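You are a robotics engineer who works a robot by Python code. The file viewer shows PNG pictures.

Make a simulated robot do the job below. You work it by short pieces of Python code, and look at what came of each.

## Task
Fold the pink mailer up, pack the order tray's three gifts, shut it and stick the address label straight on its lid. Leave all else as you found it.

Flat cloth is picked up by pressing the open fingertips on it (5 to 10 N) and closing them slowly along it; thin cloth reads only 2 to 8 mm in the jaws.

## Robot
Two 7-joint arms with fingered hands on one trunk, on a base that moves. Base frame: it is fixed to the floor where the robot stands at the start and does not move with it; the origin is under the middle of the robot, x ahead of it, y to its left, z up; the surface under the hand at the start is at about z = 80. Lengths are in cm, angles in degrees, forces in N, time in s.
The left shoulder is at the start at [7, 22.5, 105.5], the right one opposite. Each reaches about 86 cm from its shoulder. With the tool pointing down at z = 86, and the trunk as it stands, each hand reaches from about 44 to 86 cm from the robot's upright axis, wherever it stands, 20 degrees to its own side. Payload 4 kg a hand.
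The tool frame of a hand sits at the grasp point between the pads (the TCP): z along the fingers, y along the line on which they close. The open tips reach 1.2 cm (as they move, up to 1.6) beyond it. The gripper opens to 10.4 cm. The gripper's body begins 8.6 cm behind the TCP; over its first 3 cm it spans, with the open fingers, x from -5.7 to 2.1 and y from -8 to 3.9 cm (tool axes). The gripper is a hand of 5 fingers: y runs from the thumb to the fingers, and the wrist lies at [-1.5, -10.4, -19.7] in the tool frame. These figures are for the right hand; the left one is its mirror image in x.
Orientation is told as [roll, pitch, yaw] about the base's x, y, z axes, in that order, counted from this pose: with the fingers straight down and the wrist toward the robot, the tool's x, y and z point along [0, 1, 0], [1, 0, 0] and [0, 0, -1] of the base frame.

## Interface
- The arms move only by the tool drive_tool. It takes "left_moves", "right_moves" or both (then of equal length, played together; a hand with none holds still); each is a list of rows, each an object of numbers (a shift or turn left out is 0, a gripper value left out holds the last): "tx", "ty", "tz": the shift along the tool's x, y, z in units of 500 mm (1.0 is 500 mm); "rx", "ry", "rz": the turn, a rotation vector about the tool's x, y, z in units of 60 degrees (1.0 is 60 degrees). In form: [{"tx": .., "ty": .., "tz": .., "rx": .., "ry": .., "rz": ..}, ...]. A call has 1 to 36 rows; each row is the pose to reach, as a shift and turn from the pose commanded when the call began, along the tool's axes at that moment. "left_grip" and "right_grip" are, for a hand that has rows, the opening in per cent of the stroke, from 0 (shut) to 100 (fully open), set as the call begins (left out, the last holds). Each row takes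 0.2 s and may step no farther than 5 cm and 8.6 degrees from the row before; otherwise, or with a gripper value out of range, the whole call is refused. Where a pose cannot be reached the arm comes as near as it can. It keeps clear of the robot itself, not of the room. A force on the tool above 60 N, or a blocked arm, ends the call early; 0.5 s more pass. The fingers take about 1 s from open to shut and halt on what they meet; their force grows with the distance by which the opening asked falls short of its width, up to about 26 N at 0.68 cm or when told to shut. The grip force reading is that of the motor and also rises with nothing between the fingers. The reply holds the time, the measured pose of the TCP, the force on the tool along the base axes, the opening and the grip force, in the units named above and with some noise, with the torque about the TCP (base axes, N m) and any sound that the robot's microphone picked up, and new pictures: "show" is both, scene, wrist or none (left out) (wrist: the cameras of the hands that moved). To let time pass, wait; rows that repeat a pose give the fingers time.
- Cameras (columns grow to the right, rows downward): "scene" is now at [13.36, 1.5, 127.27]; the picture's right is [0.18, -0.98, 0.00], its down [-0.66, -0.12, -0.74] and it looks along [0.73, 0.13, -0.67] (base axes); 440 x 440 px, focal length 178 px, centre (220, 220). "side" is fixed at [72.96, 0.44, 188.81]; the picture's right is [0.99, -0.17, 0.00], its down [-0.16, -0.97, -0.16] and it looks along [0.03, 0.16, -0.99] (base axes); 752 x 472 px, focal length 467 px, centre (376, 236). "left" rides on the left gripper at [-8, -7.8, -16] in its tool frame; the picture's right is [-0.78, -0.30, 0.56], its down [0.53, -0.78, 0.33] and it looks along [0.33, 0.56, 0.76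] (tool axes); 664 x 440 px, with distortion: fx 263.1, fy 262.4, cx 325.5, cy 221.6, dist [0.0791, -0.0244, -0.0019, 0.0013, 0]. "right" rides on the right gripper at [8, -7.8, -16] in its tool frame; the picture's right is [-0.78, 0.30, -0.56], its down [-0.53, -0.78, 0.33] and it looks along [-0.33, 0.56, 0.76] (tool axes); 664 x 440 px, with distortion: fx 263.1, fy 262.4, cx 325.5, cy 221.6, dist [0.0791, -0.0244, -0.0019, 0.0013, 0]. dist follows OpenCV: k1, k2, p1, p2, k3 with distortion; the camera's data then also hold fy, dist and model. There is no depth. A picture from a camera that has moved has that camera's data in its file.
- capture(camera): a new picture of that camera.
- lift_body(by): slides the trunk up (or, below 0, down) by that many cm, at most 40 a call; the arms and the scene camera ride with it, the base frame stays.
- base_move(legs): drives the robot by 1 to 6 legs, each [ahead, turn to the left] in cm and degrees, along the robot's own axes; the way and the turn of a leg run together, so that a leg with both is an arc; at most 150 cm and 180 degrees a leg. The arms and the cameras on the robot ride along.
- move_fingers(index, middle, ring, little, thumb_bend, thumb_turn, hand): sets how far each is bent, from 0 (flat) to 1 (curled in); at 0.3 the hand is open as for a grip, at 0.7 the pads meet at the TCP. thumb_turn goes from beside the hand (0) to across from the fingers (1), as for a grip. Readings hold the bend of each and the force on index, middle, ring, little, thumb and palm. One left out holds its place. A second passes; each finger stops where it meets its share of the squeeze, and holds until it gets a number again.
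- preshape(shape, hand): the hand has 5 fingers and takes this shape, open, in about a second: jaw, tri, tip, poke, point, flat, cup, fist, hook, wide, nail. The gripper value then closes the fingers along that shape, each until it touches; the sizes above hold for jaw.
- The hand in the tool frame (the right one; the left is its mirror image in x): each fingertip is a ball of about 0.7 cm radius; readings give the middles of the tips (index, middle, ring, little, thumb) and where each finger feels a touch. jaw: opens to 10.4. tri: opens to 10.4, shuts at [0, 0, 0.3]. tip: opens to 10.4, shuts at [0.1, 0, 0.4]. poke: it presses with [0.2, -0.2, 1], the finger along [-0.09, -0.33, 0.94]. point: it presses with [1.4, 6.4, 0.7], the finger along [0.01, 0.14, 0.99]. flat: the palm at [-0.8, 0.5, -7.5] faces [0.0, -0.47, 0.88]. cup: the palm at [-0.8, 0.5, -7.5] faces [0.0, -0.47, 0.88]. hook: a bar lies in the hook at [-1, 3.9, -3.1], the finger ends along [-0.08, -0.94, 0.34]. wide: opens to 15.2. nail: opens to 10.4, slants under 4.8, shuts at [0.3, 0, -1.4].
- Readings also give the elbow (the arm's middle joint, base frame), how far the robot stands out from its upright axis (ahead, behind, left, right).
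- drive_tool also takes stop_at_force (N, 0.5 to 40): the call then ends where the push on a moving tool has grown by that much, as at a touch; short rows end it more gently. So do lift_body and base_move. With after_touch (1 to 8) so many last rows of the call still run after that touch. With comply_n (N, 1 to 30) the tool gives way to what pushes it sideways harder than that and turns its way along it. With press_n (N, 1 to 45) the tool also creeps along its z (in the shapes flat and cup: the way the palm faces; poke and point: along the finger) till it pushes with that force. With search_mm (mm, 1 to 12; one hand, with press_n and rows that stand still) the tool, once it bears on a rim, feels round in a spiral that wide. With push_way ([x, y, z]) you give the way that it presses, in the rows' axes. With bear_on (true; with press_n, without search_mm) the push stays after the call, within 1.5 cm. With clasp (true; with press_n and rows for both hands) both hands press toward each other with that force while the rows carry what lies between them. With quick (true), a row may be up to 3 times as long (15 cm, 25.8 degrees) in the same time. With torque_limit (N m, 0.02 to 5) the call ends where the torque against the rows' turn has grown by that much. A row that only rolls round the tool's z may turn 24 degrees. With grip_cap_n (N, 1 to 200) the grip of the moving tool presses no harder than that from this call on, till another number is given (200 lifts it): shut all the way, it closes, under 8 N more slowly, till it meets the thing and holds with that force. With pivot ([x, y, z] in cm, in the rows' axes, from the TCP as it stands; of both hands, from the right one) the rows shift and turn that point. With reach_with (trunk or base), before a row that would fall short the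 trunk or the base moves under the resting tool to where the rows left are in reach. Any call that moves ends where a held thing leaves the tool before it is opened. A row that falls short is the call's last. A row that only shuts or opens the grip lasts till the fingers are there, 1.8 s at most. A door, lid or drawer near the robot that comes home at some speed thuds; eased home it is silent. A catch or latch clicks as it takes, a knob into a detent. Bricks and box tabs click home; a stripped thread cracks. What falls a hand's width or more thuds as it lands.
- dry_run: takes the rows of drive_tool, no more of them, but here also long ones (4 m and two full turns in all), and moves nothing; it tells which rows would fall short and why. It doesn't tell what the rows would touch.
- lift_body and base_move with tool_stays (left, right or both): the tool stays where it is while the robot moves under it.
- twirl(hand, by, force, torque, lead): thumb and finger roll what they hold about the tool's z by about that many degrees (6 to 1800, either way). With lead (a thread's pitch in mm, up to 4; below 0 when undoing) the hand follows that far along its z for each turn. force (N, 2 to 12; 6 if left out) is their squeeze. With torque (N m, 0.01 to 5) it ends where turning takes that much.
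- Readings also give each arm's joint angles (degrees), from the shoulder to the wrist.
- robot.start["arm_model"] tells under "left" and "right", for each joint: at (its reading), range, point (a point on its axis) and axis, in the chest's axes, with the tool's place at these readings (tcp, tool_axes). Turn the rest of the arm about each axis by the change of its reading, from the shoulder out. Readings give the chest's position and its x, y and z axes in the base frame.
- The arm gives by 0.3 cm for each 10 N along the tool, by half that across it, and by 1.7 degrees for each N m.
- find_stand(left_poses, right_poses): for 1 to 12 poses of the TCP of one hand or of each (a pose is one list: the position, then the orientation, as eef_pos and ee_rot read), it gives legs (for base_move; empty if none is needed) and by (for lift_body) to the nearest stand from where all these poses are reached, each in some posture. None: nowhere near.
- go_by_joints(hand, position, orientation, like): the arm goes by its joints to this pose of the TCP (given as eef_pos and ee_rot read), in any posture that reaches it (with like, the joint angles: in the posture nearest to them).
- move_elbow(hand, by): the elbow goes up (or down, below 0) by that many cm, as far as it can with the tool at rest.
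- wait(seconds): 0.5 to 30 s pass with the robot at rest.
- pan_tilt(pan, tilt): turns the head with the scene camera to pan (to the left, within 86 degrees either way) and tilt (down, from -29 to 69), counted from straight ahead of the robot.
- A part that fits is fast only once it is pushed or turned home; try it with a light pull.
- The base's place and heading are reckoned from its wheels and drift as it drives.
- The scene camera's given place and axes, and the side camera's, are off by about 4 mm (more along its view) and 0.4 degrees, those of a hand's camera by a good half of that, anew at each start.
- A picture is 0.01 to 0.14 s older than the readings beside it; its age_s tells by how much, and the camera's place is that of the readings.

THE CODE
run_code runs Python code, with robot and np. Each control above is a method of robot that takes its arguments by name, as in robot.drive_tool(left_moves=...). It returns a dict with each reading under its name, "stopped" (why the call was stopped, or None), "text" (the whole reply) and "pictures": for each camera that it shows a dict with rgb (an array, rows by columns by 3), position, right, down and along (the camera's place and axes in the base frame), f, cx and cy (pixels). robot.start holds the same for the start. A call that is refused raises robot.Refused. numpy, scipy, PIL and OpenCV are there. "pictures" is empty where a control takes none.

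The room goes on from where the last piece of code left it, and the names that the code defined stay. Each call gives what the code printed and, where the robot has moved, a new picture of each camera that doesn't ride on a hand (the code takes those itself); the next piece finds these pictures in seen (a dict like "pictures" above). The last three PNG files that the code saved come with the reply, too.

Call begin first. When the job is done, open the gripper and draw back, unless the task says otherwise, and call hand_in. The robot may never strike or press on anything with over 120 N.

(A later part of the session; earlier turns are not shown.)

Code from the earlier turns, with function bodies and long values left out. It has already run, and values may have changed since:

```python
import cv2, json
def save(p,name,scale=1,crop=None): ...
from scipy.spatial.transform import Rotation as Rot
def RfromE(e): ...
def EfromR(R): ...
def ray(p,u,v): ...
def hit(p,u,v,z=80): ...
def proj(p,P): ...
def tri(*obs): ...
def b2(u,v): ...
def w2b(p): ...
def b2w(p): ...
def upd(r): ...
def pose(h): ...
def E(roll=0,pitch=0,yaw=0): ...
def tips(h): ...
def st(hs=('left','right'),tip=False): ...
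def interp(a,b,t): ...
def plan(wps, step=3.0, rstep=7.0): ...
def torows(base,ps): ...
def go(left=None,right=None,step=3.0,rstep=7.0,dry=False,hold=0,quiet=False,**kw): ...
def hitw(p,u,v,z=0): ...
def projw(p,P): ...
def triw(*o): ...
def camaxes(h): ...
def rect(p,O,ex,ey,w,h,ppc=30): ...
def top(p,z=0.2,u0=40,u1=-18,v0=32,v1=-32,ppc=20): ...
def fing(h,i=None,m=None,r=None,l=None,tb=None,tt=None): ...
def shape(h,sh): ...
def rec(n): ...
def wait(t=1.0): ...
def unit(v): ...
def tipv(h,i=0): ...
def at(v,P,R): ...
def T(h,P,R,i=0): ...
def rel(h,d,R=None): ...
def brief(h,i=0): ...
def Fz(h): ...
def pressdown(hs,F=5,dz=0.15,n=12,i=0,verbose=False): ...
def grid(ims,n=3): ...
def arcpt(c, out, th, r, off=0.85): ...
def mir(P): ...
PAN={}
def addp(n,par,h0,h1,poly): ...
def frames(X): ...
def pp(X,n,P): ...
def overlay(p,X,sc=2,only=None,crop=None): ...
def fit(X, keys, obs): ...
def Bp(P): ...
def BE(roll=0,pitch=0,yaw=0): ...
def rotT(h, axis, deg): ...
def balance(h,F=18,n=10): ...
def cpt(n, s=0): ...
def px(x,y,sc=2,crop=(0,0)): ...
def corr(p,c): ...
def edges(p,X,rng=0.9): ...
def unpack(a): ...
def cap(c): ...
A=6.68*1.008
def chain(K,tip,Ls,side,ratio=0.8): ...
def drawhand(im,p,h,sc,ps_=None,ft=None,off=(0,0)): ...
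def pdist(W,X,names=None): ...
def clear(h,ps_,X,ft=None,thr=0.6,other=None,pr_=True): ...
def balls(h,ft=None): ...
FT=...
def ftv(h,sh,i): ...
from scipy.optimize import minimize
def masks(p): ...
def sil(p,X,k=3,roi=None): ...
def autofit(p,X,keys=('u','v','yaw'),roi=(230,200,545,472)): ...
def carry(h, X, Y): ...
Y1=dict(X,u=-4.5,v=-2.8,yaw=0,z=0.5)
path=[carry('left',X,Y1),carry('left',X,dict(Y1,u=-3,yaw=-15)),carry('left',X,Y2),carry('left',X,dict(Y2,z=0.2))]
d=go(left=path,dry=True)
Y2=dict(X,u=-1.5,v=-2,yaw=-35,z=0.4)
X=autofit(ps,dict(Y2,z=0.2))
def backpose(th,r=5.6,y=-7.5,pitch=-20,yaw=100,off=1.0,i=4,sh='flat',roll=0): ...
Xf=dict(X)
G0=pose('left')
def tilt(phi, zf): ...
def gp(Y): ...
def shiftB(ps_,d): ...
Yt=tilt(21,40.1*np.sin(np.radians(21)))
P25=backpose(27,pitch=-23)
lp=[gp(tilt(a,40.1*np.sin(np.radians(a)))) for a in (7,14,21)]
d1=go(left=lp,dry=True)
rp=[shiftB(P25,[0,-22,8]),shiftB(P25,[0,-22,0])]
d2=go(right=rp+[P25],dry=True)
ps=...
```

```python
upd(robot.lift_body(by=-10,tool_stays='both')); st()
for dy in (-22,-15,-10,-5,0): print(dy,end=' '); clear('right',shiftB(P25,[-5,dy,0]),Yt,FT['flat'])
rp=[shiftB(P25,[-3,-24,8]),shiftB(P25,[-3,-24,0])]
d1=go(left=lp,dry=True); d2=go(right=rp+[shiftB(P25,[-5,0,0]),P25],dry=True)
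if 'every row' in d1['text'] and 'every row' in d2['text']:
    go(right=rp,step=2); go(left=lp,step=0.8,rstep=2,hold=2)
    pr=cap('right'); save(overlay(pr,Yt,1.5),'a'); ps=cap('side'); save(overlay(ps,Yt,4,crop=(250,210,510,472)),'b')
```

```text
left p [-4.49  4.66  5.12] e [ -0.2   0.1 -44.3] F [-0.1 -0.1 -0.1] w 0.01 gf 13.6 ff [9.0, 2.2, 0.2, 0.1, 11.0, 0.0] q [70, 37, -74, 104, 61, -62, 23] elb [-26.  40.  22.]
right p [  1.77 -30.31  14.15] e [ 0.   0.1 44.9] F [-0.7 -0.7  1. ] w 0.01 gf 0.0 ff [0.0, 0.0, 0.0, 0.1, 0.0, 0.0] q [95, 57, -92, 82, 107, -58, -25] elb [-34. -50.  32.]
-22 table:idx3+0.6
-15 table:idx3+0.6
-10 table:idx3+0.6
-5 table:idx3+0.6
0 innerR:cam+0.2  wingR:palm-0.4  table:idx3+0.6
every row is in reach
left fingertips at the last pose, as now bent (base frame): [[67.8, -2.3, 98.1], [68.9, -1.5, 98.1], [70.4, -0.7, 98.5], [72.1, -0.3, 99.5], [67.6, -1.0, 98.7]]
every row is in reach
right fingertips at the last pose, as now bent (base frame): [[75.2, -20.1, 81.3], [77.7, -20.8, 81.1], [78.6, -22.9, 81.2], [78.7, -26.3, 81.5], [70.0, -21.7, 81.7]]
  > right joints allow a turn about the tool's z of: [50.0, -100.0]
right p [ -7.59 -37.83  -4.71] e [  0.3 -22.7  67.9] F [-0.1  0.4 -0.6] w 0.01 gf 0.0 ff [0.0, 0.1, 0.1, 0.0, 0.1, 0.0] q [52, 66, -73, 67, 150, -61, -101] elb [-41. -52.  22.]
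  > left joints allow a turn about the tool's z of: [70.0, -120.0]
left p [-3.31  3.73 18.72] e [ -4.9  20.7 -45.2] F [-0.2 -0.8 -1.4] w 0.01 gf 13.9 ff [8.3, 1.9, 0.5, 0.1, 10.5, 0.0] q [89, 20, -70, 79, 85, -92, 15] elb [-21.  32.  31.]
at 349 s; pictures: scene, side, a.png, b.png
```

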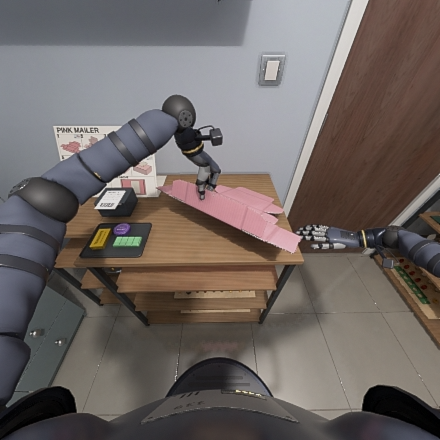

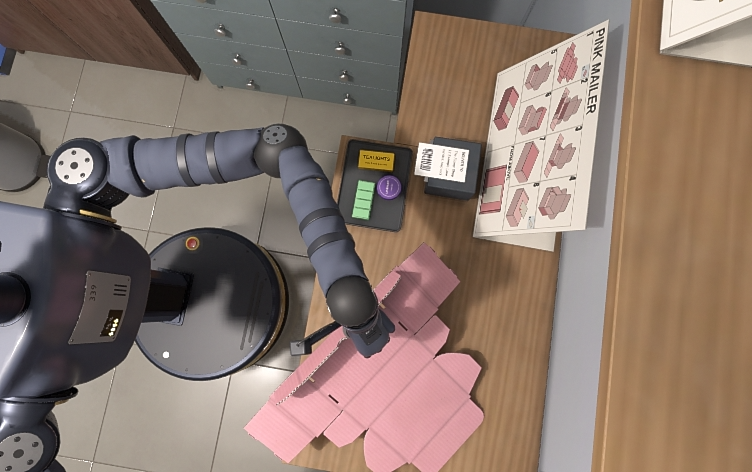

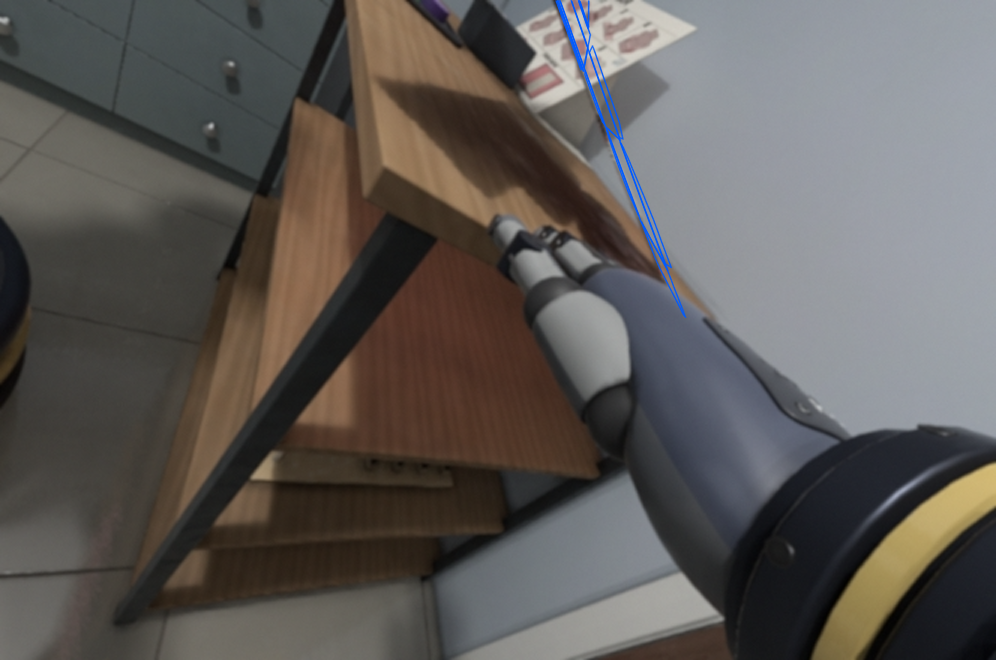

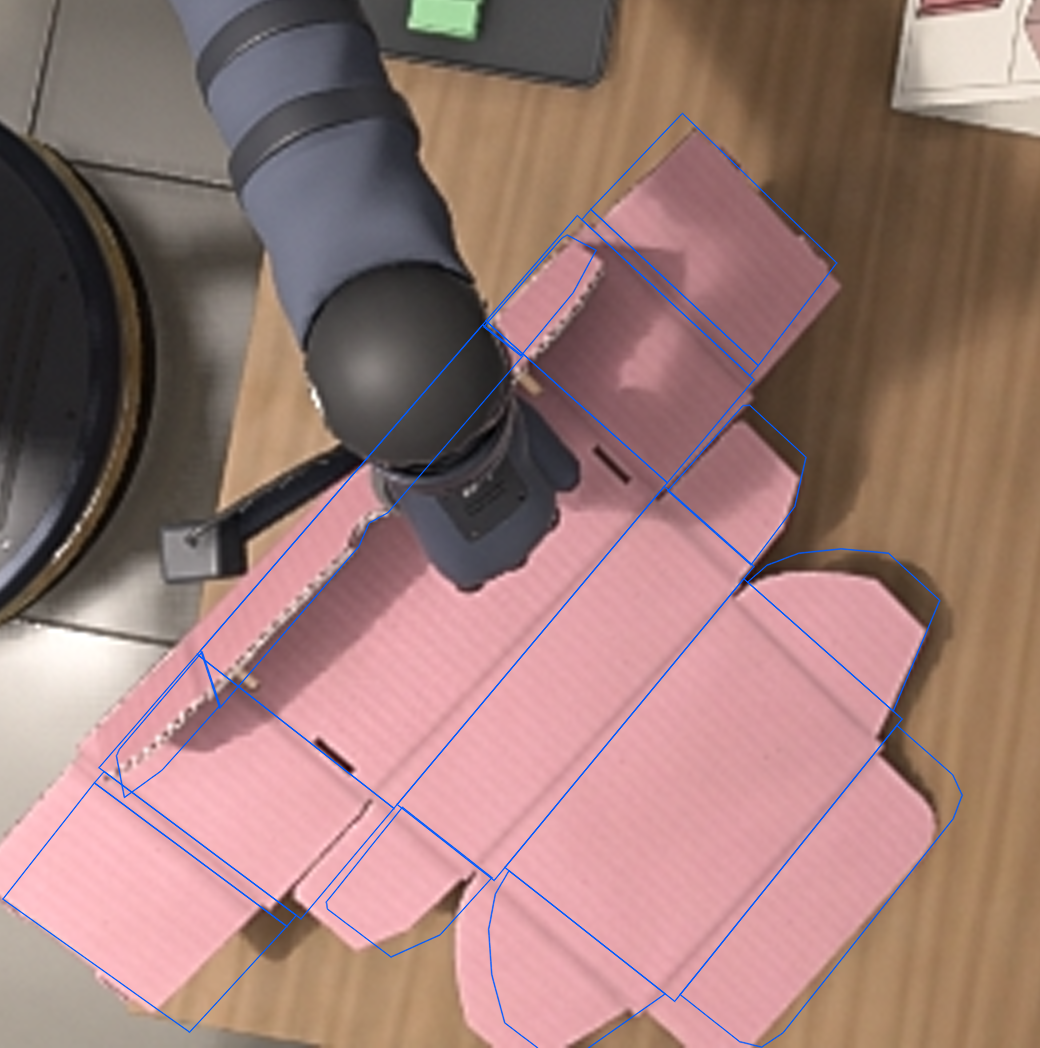

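```python
Yt=autofit(ps,dict(Yt,yaw=-36),('u','v','yaw'))
fc=pp(Yt,'base',(-A,0)); xd=np.array([np.cos(np.radians(Yt['yaw'])),np.sin(np.radians(Yt['yaw'])),0]); c=fc+xd*A
Xf=dict(Xf,u=c[0],v=c[1],yaw=Yt['yaw']); X=dict(Xf); print(X)
P25=backpose(27,pitch=-23)
rp=[shiftB(P25,[-4,-18,0.2]),shiftB(P25,[-4,-2,0.2]),shiftB(P25,[-2,0,0])]
for q in rp: clear('right',q,Yt,FT['flat'])
d=go(right=rp+[P25],dry=True)
if 'every row' in d['text']:
    go(right=rp,step=1,hold=2,stop_at_force=6); ps=cap('side'); save(overlay(ps,Yt,4,crop=(240,210,510,472)),'b'); save(cap('right'),'a',1.5)
```

```text
{'u': -2.03, 'v': -1.48, 'yaw': -35.2}
{'u': np.float64(-1.6645464787704611), 'v': np.float64(-1.7377991004091835), 'yaw': -35.2, 'front': 91, 'z': 0.2}
clear
wingR:palm-0.4
lid:lit2+0.2,lit1+0.2,palm+0.5  wingR:palm-1.6,lit1+0.3  table:idx3+0.6
every row is in reach
right fingertips at the last pose, as now bent (base frame): [[74.0, -20.4, 81.5], [76.4, -21.2, 81.3], [77.2, -23.4, 81.4], [77.1, -26.8, 81.7], [68.7, -21.7, 81.9]]
  > right joints allow a turn about the tool's z of: [30.0, -50.0]
right p [  4.56 -18.58  -4.59] e [  0.2 -23.2  65.1] F [-0.3 -1.2 -0.8] w 0.01 gf 0.1 ff [0.0, 0.0, 0.1, 0.0, 0.0, 0.8] q [59, 41, -73, 62, 133, -45, -80] elb [-30. -43.  18.]
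at 360 s; pictures: scene, side, b.png, a.png
```

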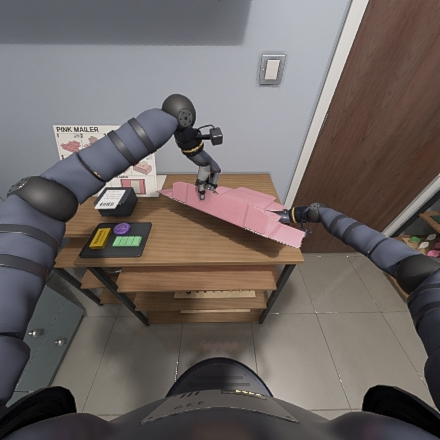

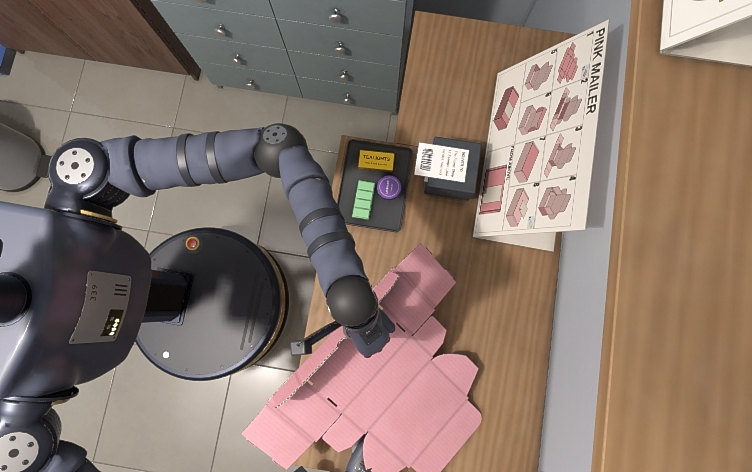

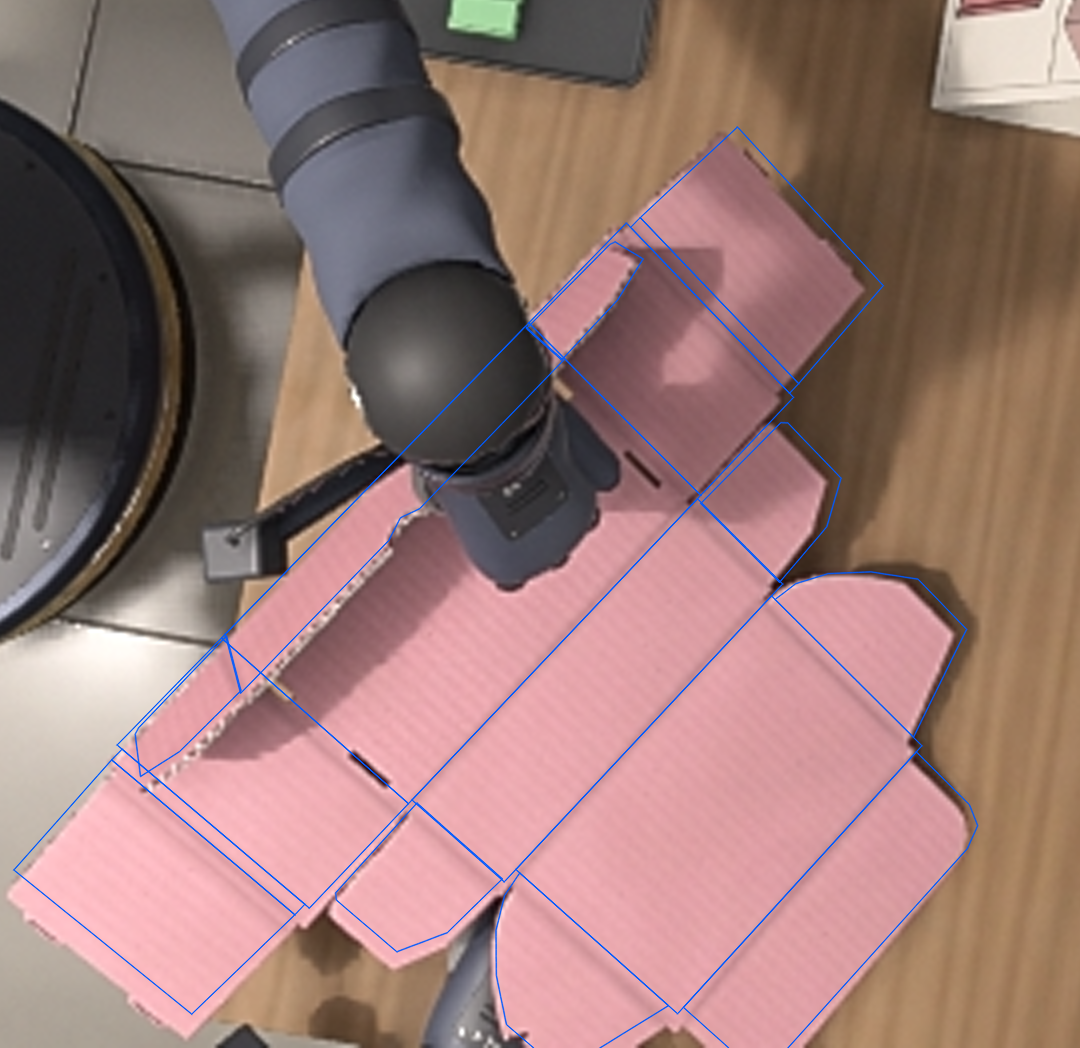

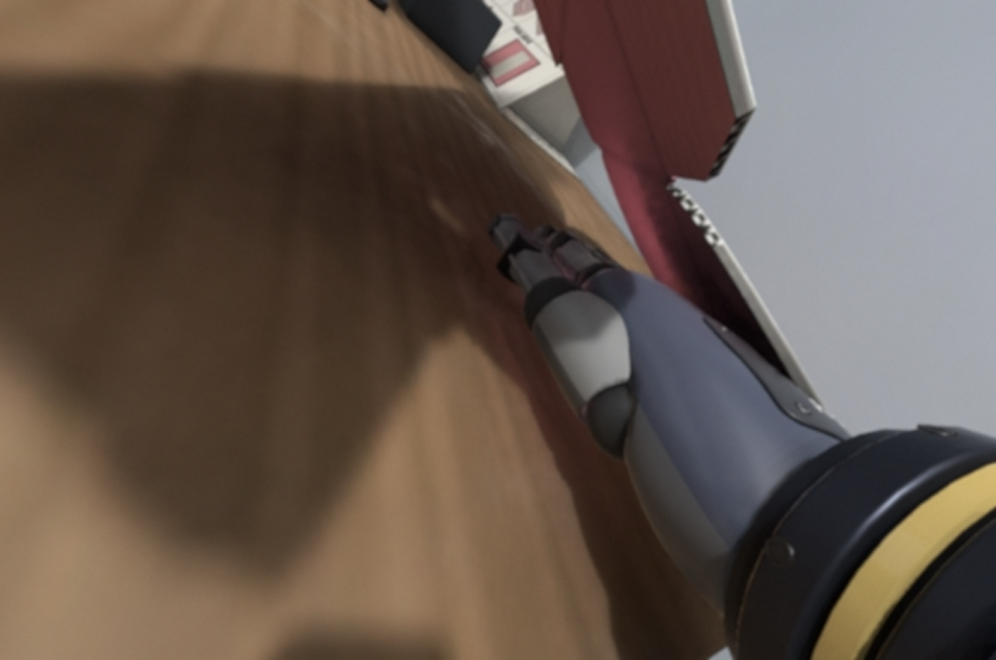

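```python
Xg=dict(Yt); G0=pose('left')
def gp(Y):
    M=frames(Y)['base']@np.linalg.inv(frames(Xg)['base']); return (M[:3,:3]@G0[0]+M[:3,3],M[:3,:3]@G0[1])
zs=[11,8,5,2.5,0.3]; Ys=[tilt(np.degrees(np.arcsin((z-5.7)/24)),z) for z in zs]
for Y in Ys: clear('right',P25,Y,FT['flat'])
lp=[gp(Y) for Y in Ys]
d=go(left=lp,right=[P25]*5,dry=True)
if 'every row' in d['text']:
    go(left=lp[:3],right=[P25]*3,step=0.7,rstep=2,hold=1); sc1=cap('scene')
    go(left=lp[3:],step=0.5,rstep=1.5,hold=2)
    ps=cap('side'); save(overlay(ps,Ys[-1],4,crop=(240,210,510,472)),'b'); save(cap('right'),'a',1.5)
```

```text
lid:lit2+0.5,lit1+0.5  wingR:palm-1.4  table:idx3+0.6
wingR:palm-0.8  table:idx3+0.6
wingR:palm-0.4  table:idx3+0.6
wingR:palm-0.1  table:idx3+0.6
wingR:palm+0.1  table:idx3+0.6
every row is in reach
left fingertips at the last pose, as now bent (base frame): [[65.8, -0.5, 84.9], [67.4, 0.5, 85.0], [68.8, 1.4, 85.4], [70.0, 2.4, 86.6], [65.9, 1.1, 84.7]]
right fingertips at the last pose, as now bent (base frame): [[74.1, -20.3, 81.4], [76.5, -21.1, 81.2], [77.3, -23.3, 81.4], [77.2, -26.7, 81.6], [68.8, -21.6, 81.8]]
  > left joints allow a turn about the tool's z of: [170.0, -160.0]
  > right joints allow a turn about the tool's z of: [30.0, -30.0]
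left p [-4.71  4.81  9.99] e [ -1.2  -2.  -44.3] F [-0.2  0.8  0.8] w 0.01 gf 13.9 ff [8.4, 2.2, 0.0, 0.0, 10.4, 0.0] q [74, 38, -71, 106, 66, -65, 24] elb [-25.  41.  23.]
right p [  6.2  -19.75  -4.55] e [ -0.1 -22.9  64.7] F [-1.2 -1.2 -1.4] w 0.01 gf 0.1 ff [0.1, 0.0, 0.1, 0.0, 0.0, 0.6] q [61, 38, -73, 56, 134, -48, -82] elb [-29. -42.  18.]
  > left joints allow a turn about the tool's z of: [190.0, -140.0]
left p [-5.51  5.2   5.16] e [  1.  -12.5 -44.9] F [0.4 0.3 0.2] w 0.01 gf 13.9 ff [8.9, 2.0, 0.2, 0.1, 11.2, 0.0] q [62, 44, -72, 113, 50, -51, 28] elb [-29.  44.  20.]
at 366 s; pictures: scene, side, b.png, a.png
```

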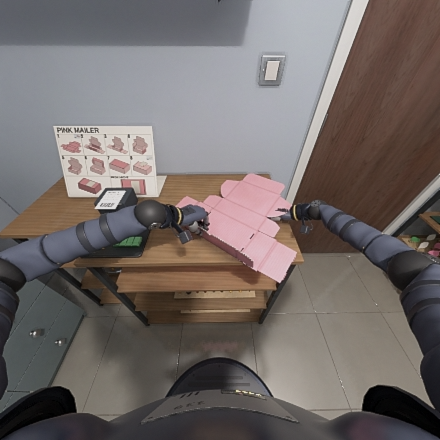

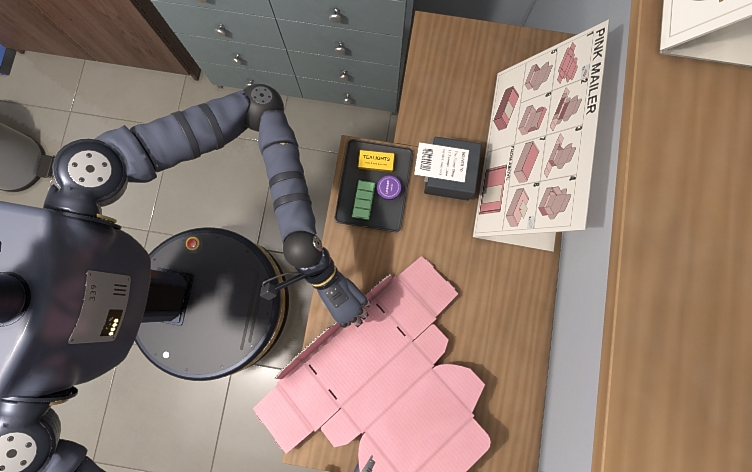

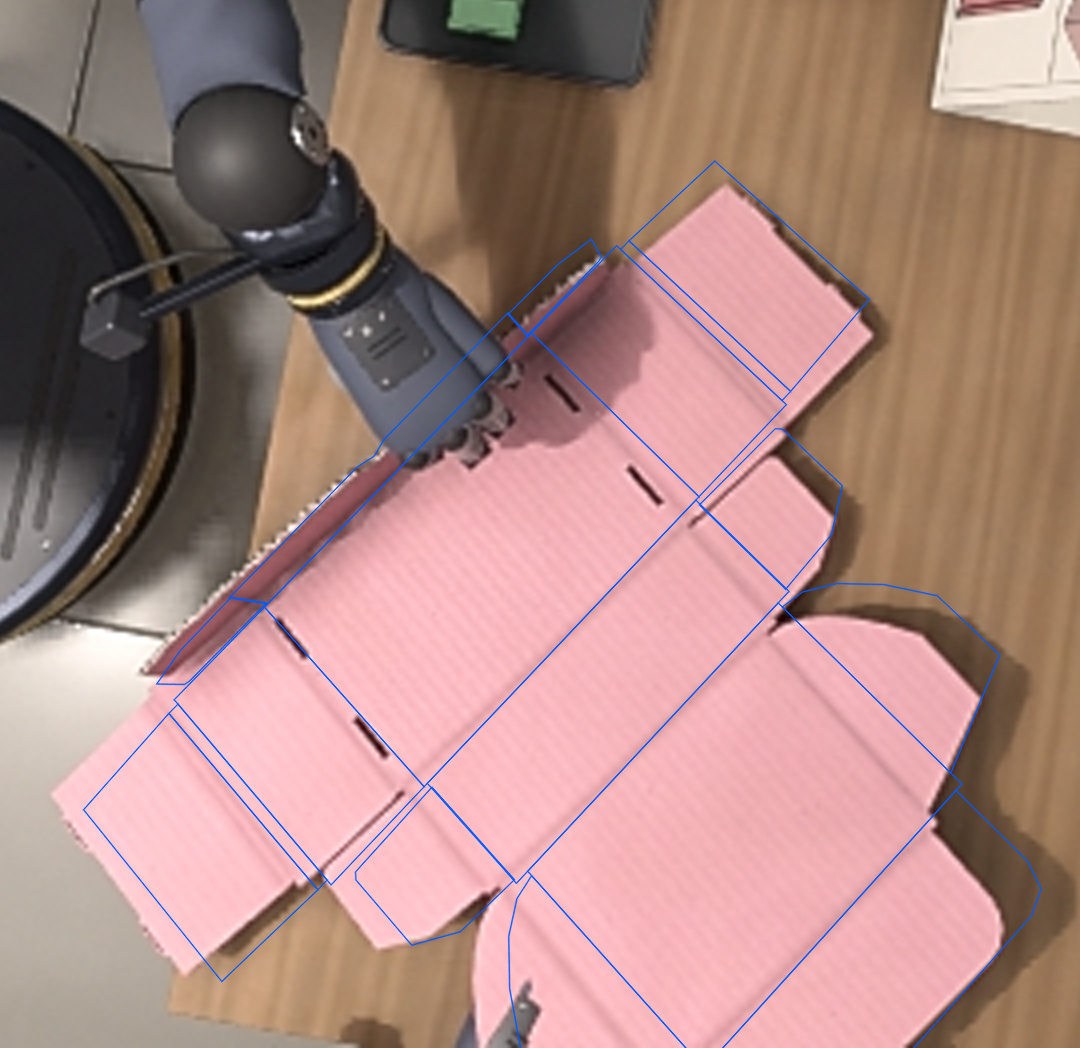

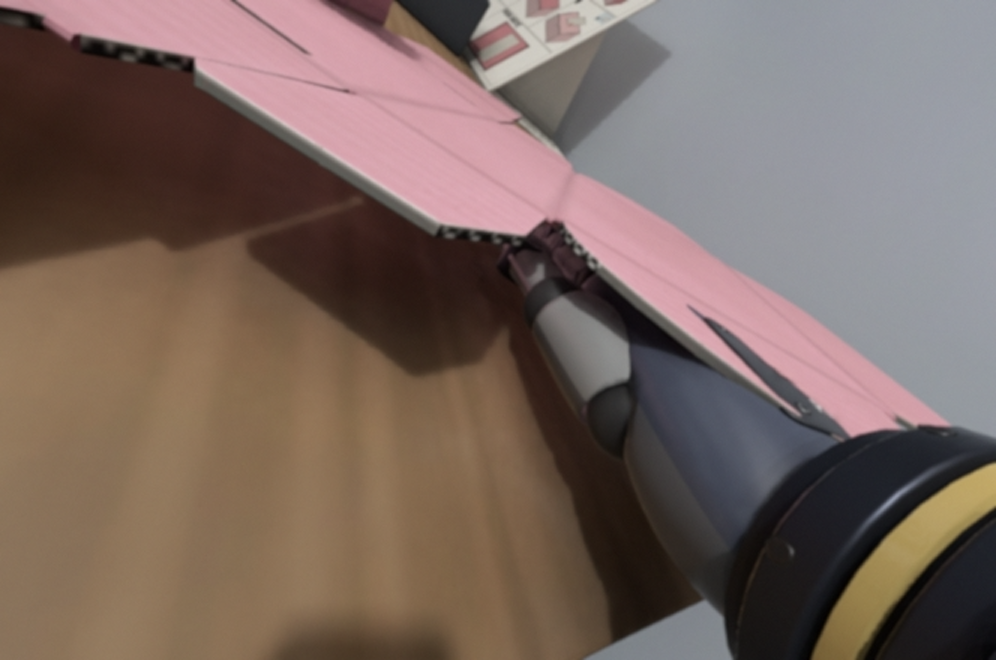

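```python
go(left=(None,None),left_grip=35,hold=4,quiet=True)
go(left=rel('left',[0,0,9]),step=1,quiet=True)
go(left=([2,12,20],E(0,0,-80)),left_grip=100,hold=3)
ps=cap('side'); Yt=autofit(ps,dict(Ys[-1],yaw=-39,u=-2.3,v=-2.5),('u','v','yaw')); save(overlay(ps,Yt,4,crop=(240,210,510,472)),'b')
pl=cap('left'); save(overlay(pl,Yt,2),'a'); print(Yt)
```

```text
> left joints allow a turn about the tool's z of: [50.0, -200.0]
left p [ 2.03 11.9  20.11] e [  0.2  -0.4 -79.9] F [-0.   0.3  0. ] w 10.38 gf 0.0 ff [0.0, 0.0, 0.0, 0.0, 0.0, 0.0] q [85, 32, -63, 71, 102, -83, -40] elb [-23.  38.  29.]
{'u': -2.32, 'v': -2.13, 'yaw': -38.87}
{'u': -2.32, 'v': -2.13, 'yaw': -38.87, 'front': 91, 'z': np.float64(2.015024), 'pitch': np.float64(-13.002878162913944)}
at 372 s; pictures: scene, side, b.png, a.png
```

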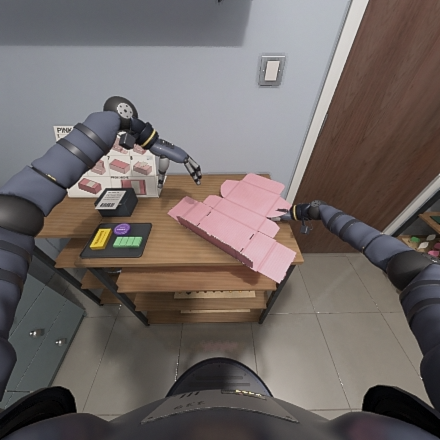

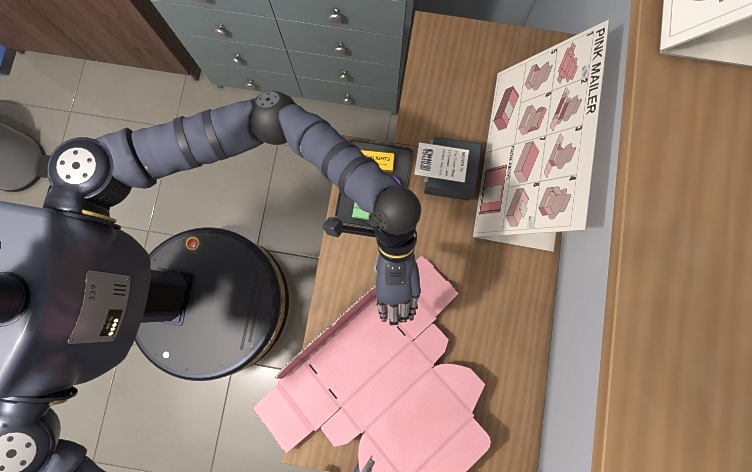

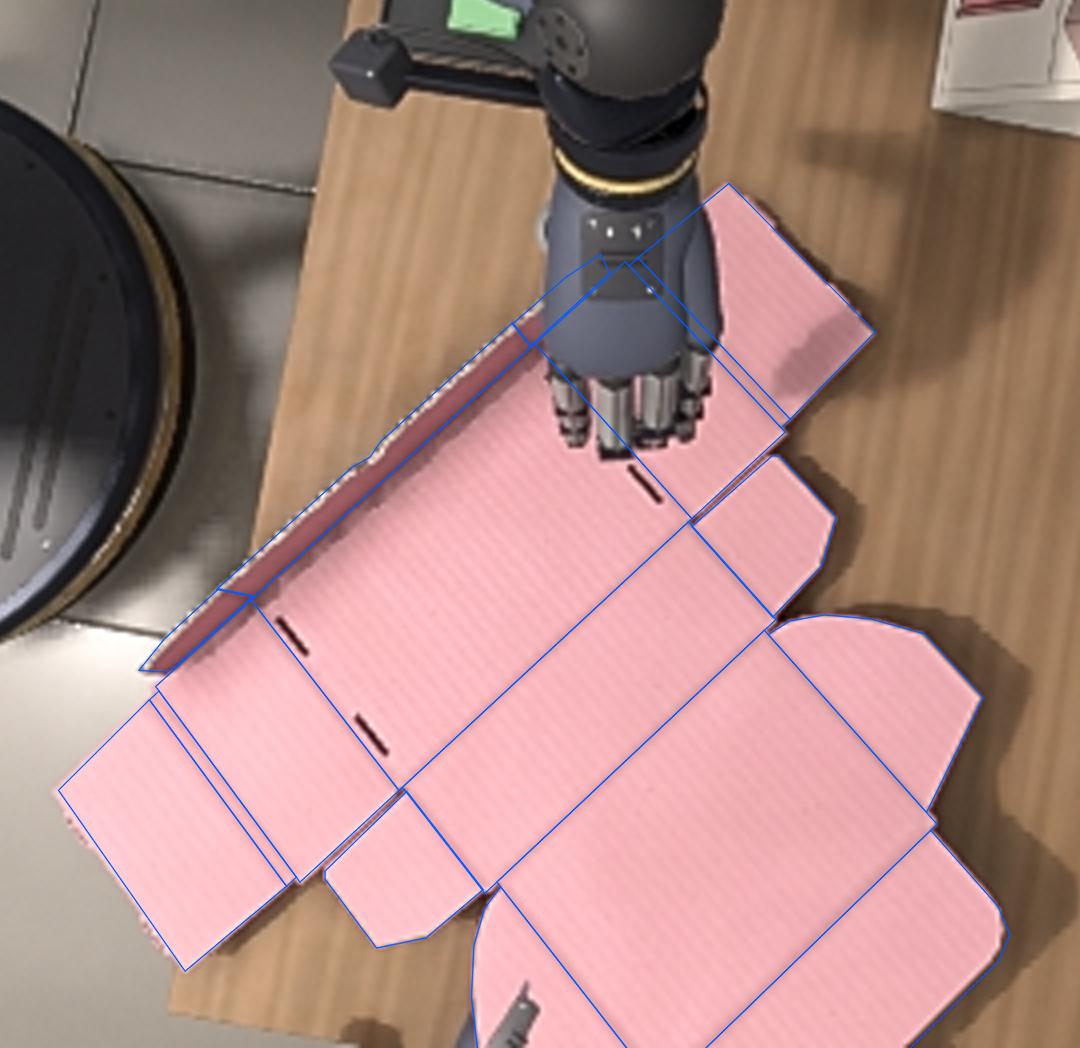

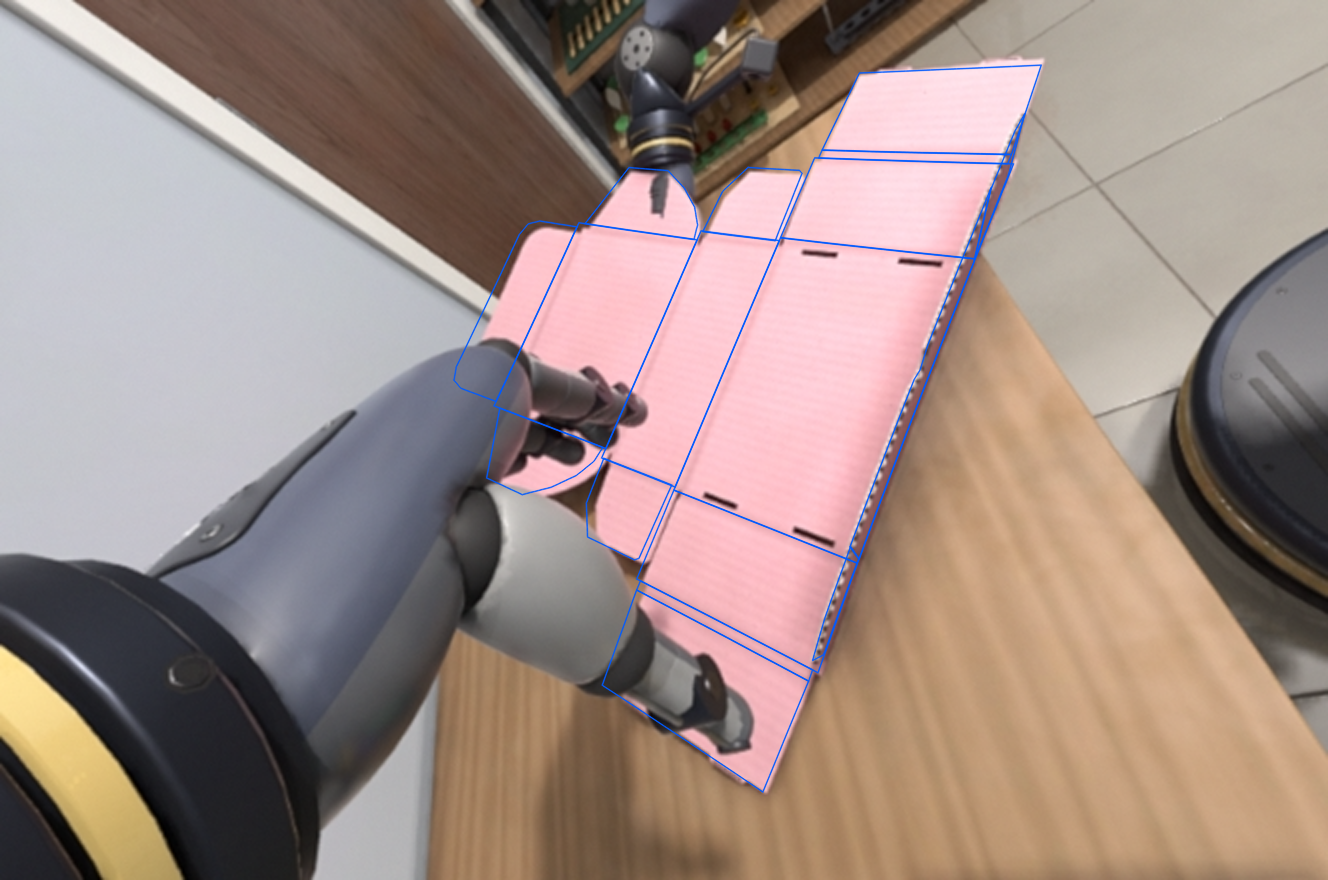

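```python
fc=pp(Yt,'base',(-A,0)); xd=np.array([np.cos(np.radians(Yt['yaw'])),np.sin(np.radians(Yt['yaw'])),0]); c=fc+xd*A
X=dict(u=float(c[0]),v=float(c[1]),yaw=Yt['yaw'],z=0.2,front=91); print(X)
def mind(h,ps_,Xs,ft,skip=('base',),obst=True):
    n,C,r=balls(h,ft); W=C@ps_[1].T+ps_[0]; m=(99,'')
    for Y in Xs:
        for k,d in pdist(W,Y).items():
            if k in skip: continue
            d=d-r; i=d.argmin()
            if d[i]<m[0]: m=(round(float(d[i]),2),k+':'+n[i])
    return m
res=[]
for sh,ii in (('jaw',(0,4)),):
  for yaw in (-90,-80,-70,-60,-50):
    for roll in (0,-10,-20,-30):
      for x0 in (-2,-1,0,1,2):
        R=E(0,0,X['yaw']+yaw)@Rot.from_rotvec([0,np.radians(roll),0]).as_matrix()
        mid=(ftv('left',sh,0)+ftv('left',sh,4))/2
        q=at(mid,Bp([x0,-1,1.1]),R)
        res.append((yaw,roll,x0,mind('left',q,[dict(X,back=95)],FT[sh],skip=('base','sideL','sideR')),mind('left',q,[dict(X,back=120)],FT[sh],skip=('base','sideL','sideR'))))
for r_ in res:
    if r_[3][0]>0.3 and r_[2]>=-1: print(r_)
R=E(0,0,X['yaw']-90)@Rot.from_rotvec([0,np.radians(-20),0]).as_matrix(); print('tool z in blank frame',Rot.from_euler('z',-X['yaw'],degrees=True).as_matrix()@R[:,2])
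```

```text
{'u': -2.1855766692387535, 'v': -2.2383497936187924, 'yaw': -38.87, 'z': 0.2, 'front': 91}
(-80, 0, -1, (0.42, 'lid:palm'), (-2.06, 'lid:palm'))
tool z in blank frame [-0.34 -0.   -0.94]
at 372 s; pictures: none, as the robot has not moved
```

```python
def holdpose(h,x0,y0,yaw,roll,z=1.1,sh='jaw',pitch=0):
    R=E(0,pitch,X['yaw']+yaw)@Rot.from_rotvec([0,np.radians(roll),0]).as_matrix()
    return at((ftv(h,sh,0)+ftv(h,sh,4))/2,Bp([x0,y0,z]),R)
res=[]
for yaw in (-100,-90,-80,-70,-60):
    for roll in (10,20,25,30,35):
      for x0 in (-2,-1,0,1,2):
        q=holdpose('left',x0,-1,yaw,roll)
        res.append((yaw,roll,x0,mind('left',q,[dict(X,back=100)],FT['jaw'],skip=('base','sideL','sideR')),mind('left',q,[dict(X,back=121)],FT['jaw'],skip=('base','sideL','sideR'))))
for r_ in sorted(res,key=lambda r:-r[4][0])[:12]: print(r_)
print()
for r_ in sorted(res,key=lambda r:-r[3][0])[:6]: print(r_)
```

```text
(-90, 30, -1, (-0.24, 'front:palm'), (-0.35, 'lid:palm'))
(-90, 35, 0, (-0.13, 'front:th1'), (-0.53, 'lid:palm'))
(-80, 30, -1, (-0.63, 'front:th1'), (-0.63, 'front:th1'))
(-100, 35, 0, (-0.17, 'front:palm'), (-0.78, 'tuck:wrist'))
(-80, 25, -2, (-0.82, 'front:th1'), (-0.82, 'front:th1'))
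(-80, 35, 0, (-0.54, 'front:th1'), (-0.92, 'lid:lit2'))
(-90, 35, -1, (-0.96, 'front:palm'), (-0.96, 'front:palm'))
(-100, 35, -1, (-1.06, 'front:palm'), (-1.06, 'front:palm'))
(-70, 30, -1, (-0.94, 'front:th1'), (-1.1, 'lid:lit1'))
(-90, 30, -2, (-1.11, 'front:palm'), (-1.11, 'front:palm'))
(-70, 20, -2, (-0.68, 'front:th1'), (-1.11, 'lid:lit1'))
(-70, 35, 0, (-0.76, 'front:th1'), (-1.15, 'lid:lit1'))

(-100, 20, 0, (1.73, 'front:palm'), (-3.25, 'lid:wrist'))
(-100, 25, 1, (1.52, 'lid:palm'), (-3.58, 'lid:wrist'))
(-90, 20, 0, (1.49, 'back:lit3'), (-4.11, 'tuck:wrist'))
(-100, 30, 1, (1.47, 'front:palm'), (-3.25, 'tuck:wrist'))
(-100, 35, 2, (1.44, 'back:lit3'), (-2.45, 'tuck:wrist'))
(-90, 10, -2, (1.43, 'front:palm'), (-3.47, 'lid:wrist'))
at 372 s; pictures: none, as the robot has not moved
```

```python
H=holdpose('left',-0.5,-2,-90,25); Hu=(H[0]+[0,0,1.8],H[1]); Hup=(H[0]+[0,0,10],H[1])
clear('left',Hu,Yt,FT['jaw'])
for th in (30,60,90,110,120):
    print(th,end=' '); clear('left',H,dict(X,back=th),FT['jaw'],other=(backpose(th),FT['flat']))
d=go(left=[Hup,H],dry=True); P25=backpose(28,pitch=-23); go(right=[P25]+[backpose(t) for t in (45,60,90,120)],dry=True)
clear('right',P25,Yt,FT['flat']); print(P25[0],pose('right')[0])
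```

```text
base:idx3-0.0,th3+0.2,mid3+0.3
30 base:idx3-0.1,th3+0.2,mid3+0.5  table:idx3+0.2,th3+0.5
60 base:idx3-0.1,th3+0.2,mid3+0.5  table:idx3+0.2,th3+0.5
90 base:idx3-0.1,th3+0.2,mid3+0.5  table:idx3+0.2,th3+0.5
110 base:idx3-0.1,th3+0.2,mid3+0.5  table:idx3+0.2,th3+0.5
120 base:idx3-0.1,th3+0.2,mid3+0.5  back:lit3+0.0,lit2+0.2  lid:palm-1.2,wrist-1.1,lit1-1.1,lit2-0.6  tuck:wrist-2.0  table:idx3+0.2,th3+0.5  OTHER:lit3-0.3,lit2+0.3
every row is in reach
left fingertips at the last pose, as now bent (base frame): [[59.7, -11.2, 80.8], [60.6, -12.6, 81.4], [61.3, -13.7, 82.5], [61.8, -14.1, 84.9], [70.1, -5.3, 81.2]]
every row is in reach
right fingertips at the last pose, as now bent (base frame): [[68.6, -14.6, 84.7], [70.9, -15.6, 84.5], [71.6, -17.9, 84.6], [71.3, -21.2, 85.0], [63.3, -15.6, 85.4]]
wingR:palm+0.0
[  4.5  -20.58  -4.58] [  6.22 -19.77  -4.55]
at 372 s; pictures: scene, side
```

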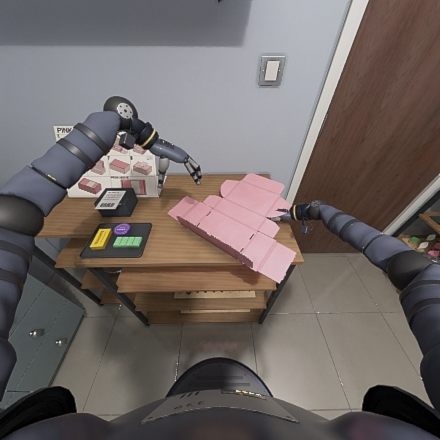

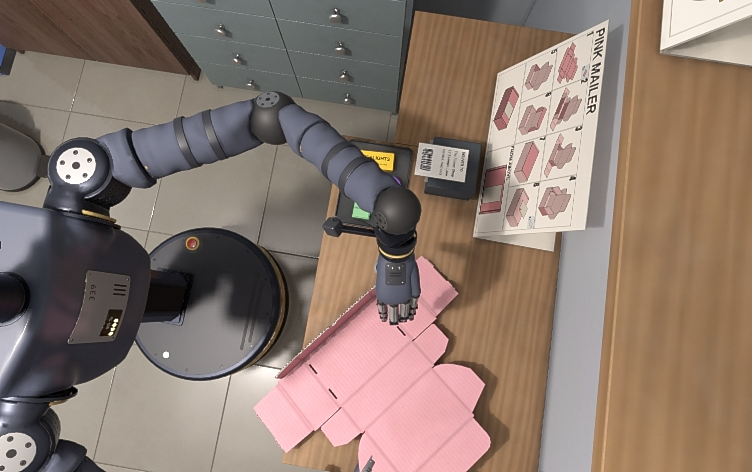

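```python
H=holdpose('left',-0.7,-0.5,-90,25,pitch=-1.5)
go(left=[(H[0]+[0,0,11],H[1]),(H[0]+[0,0,2.4],H[1])],step=1.5,hold=2,quiet=True); brief('left')
for dz in (1.6,1.0,0.5,0.25):
    go(left=(H[0]+[0,0,dz],H[1]),step=0.25,hold=2,quiet=True); brief('left'); brief('right',4)
    if Fz('left')>14: break
ps=cap('side'); pl=cap('left')
save(overlay(pl,dict(X,back=22),2),'a'); save(cap('right'),'b',1.5)
```

```text
left tcp [-2.86 -2.27  3.81] tip [-6.86 -6.61  3.49] bend [0.3, 0.3, 0.3, 0.3, 0.3, 0.97] ff [0.1, 0.0, 0.1, 0.1, 0.0, 0.0] F [-0.1 -0.   0.1] 
left tcp [-3.09 -2.27  3.05] tip [-7.09 -6.61  2.74] bend [0.3, 0.3, 0.3, 0.3, 0.3, 0.97] ff [0.1, 0.0, 0.0, 0.0, 0.0, 0.1] F [ 0.2  0.4 -0.2] 
right tcp [  6.2  -19.76  -4.56] tip [  3.96 -15.03   1.89] bend [0.0, 0.0, 0.01, 0.01, 0.32, 0.0] ff [0.0, 0.1, 0.0, 0.1, 0.0, 0.6] F [-0.8 -0.2  0.1] 
left tcp [-2.92 -2.4   2.46] tip [-6.92 -6.75  2.13] bend [0.3, 0.3, 0.3, 0.3, 0.3, 0.97] ff [0.3, 0.0, 0.0, 0.0, 0.7, 0.0] F [1.1 0.9 1.6] 
right tcp [  6.2  -19.76  -4.56] tip [  3.95 -15.04   1.89] bend [0.0, 0.0, 0.01, 0.01, 0.32, 0.0] ff [0.1, 0.0, 0.1, 0.0, 0.0, 0.8] F [-0.3  0.6 -0.8] 
left tcp [-2.93 -2.38  2.14] tip [-6.93 -6.72  1.81] bend [0.3, 0.3, 0.3, 0.3, 0.33, 0.98] ff [1.2, 0.0, 0.0, 0.0, 2.7, 0.0] F [ 0.1 -0.2  3.3] 
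right tcp [  6.19 -19.76  -4.57] tip [  3.93 -15.02   1.87] bend [0.0, 0.0, 0.01, 0.01, 0.32, 0.0] ff [0.0, 0.0, 0.0, 0.1, 0.0, 1.6] F [ 0.  -0.1 -1.3] 
left tcp [-2.87 -2.27  1.86] tip [-6.49 -6.36  1.46] bend [0.34, 0.3, 0.3, 0.3, 0.37, 1.0] ff [4.3, 0.1, 0.0, 0.0, 4.0, 0.0] F [-0.7 -0.1  8.4] 
right tcp [  6.16 -19.76  -4.59] tip [  3.9  -15.02   1.85] bend [0.0, 0.0, 0.01, 0.01, 0.32, 0.0] ff [0.1, 0.0, 0.0, 0.1, 0.1, 2.5] F [ 0.5  0.9 -2.5]
at 383 s; pictures: scene, side, a.png, b.png
```

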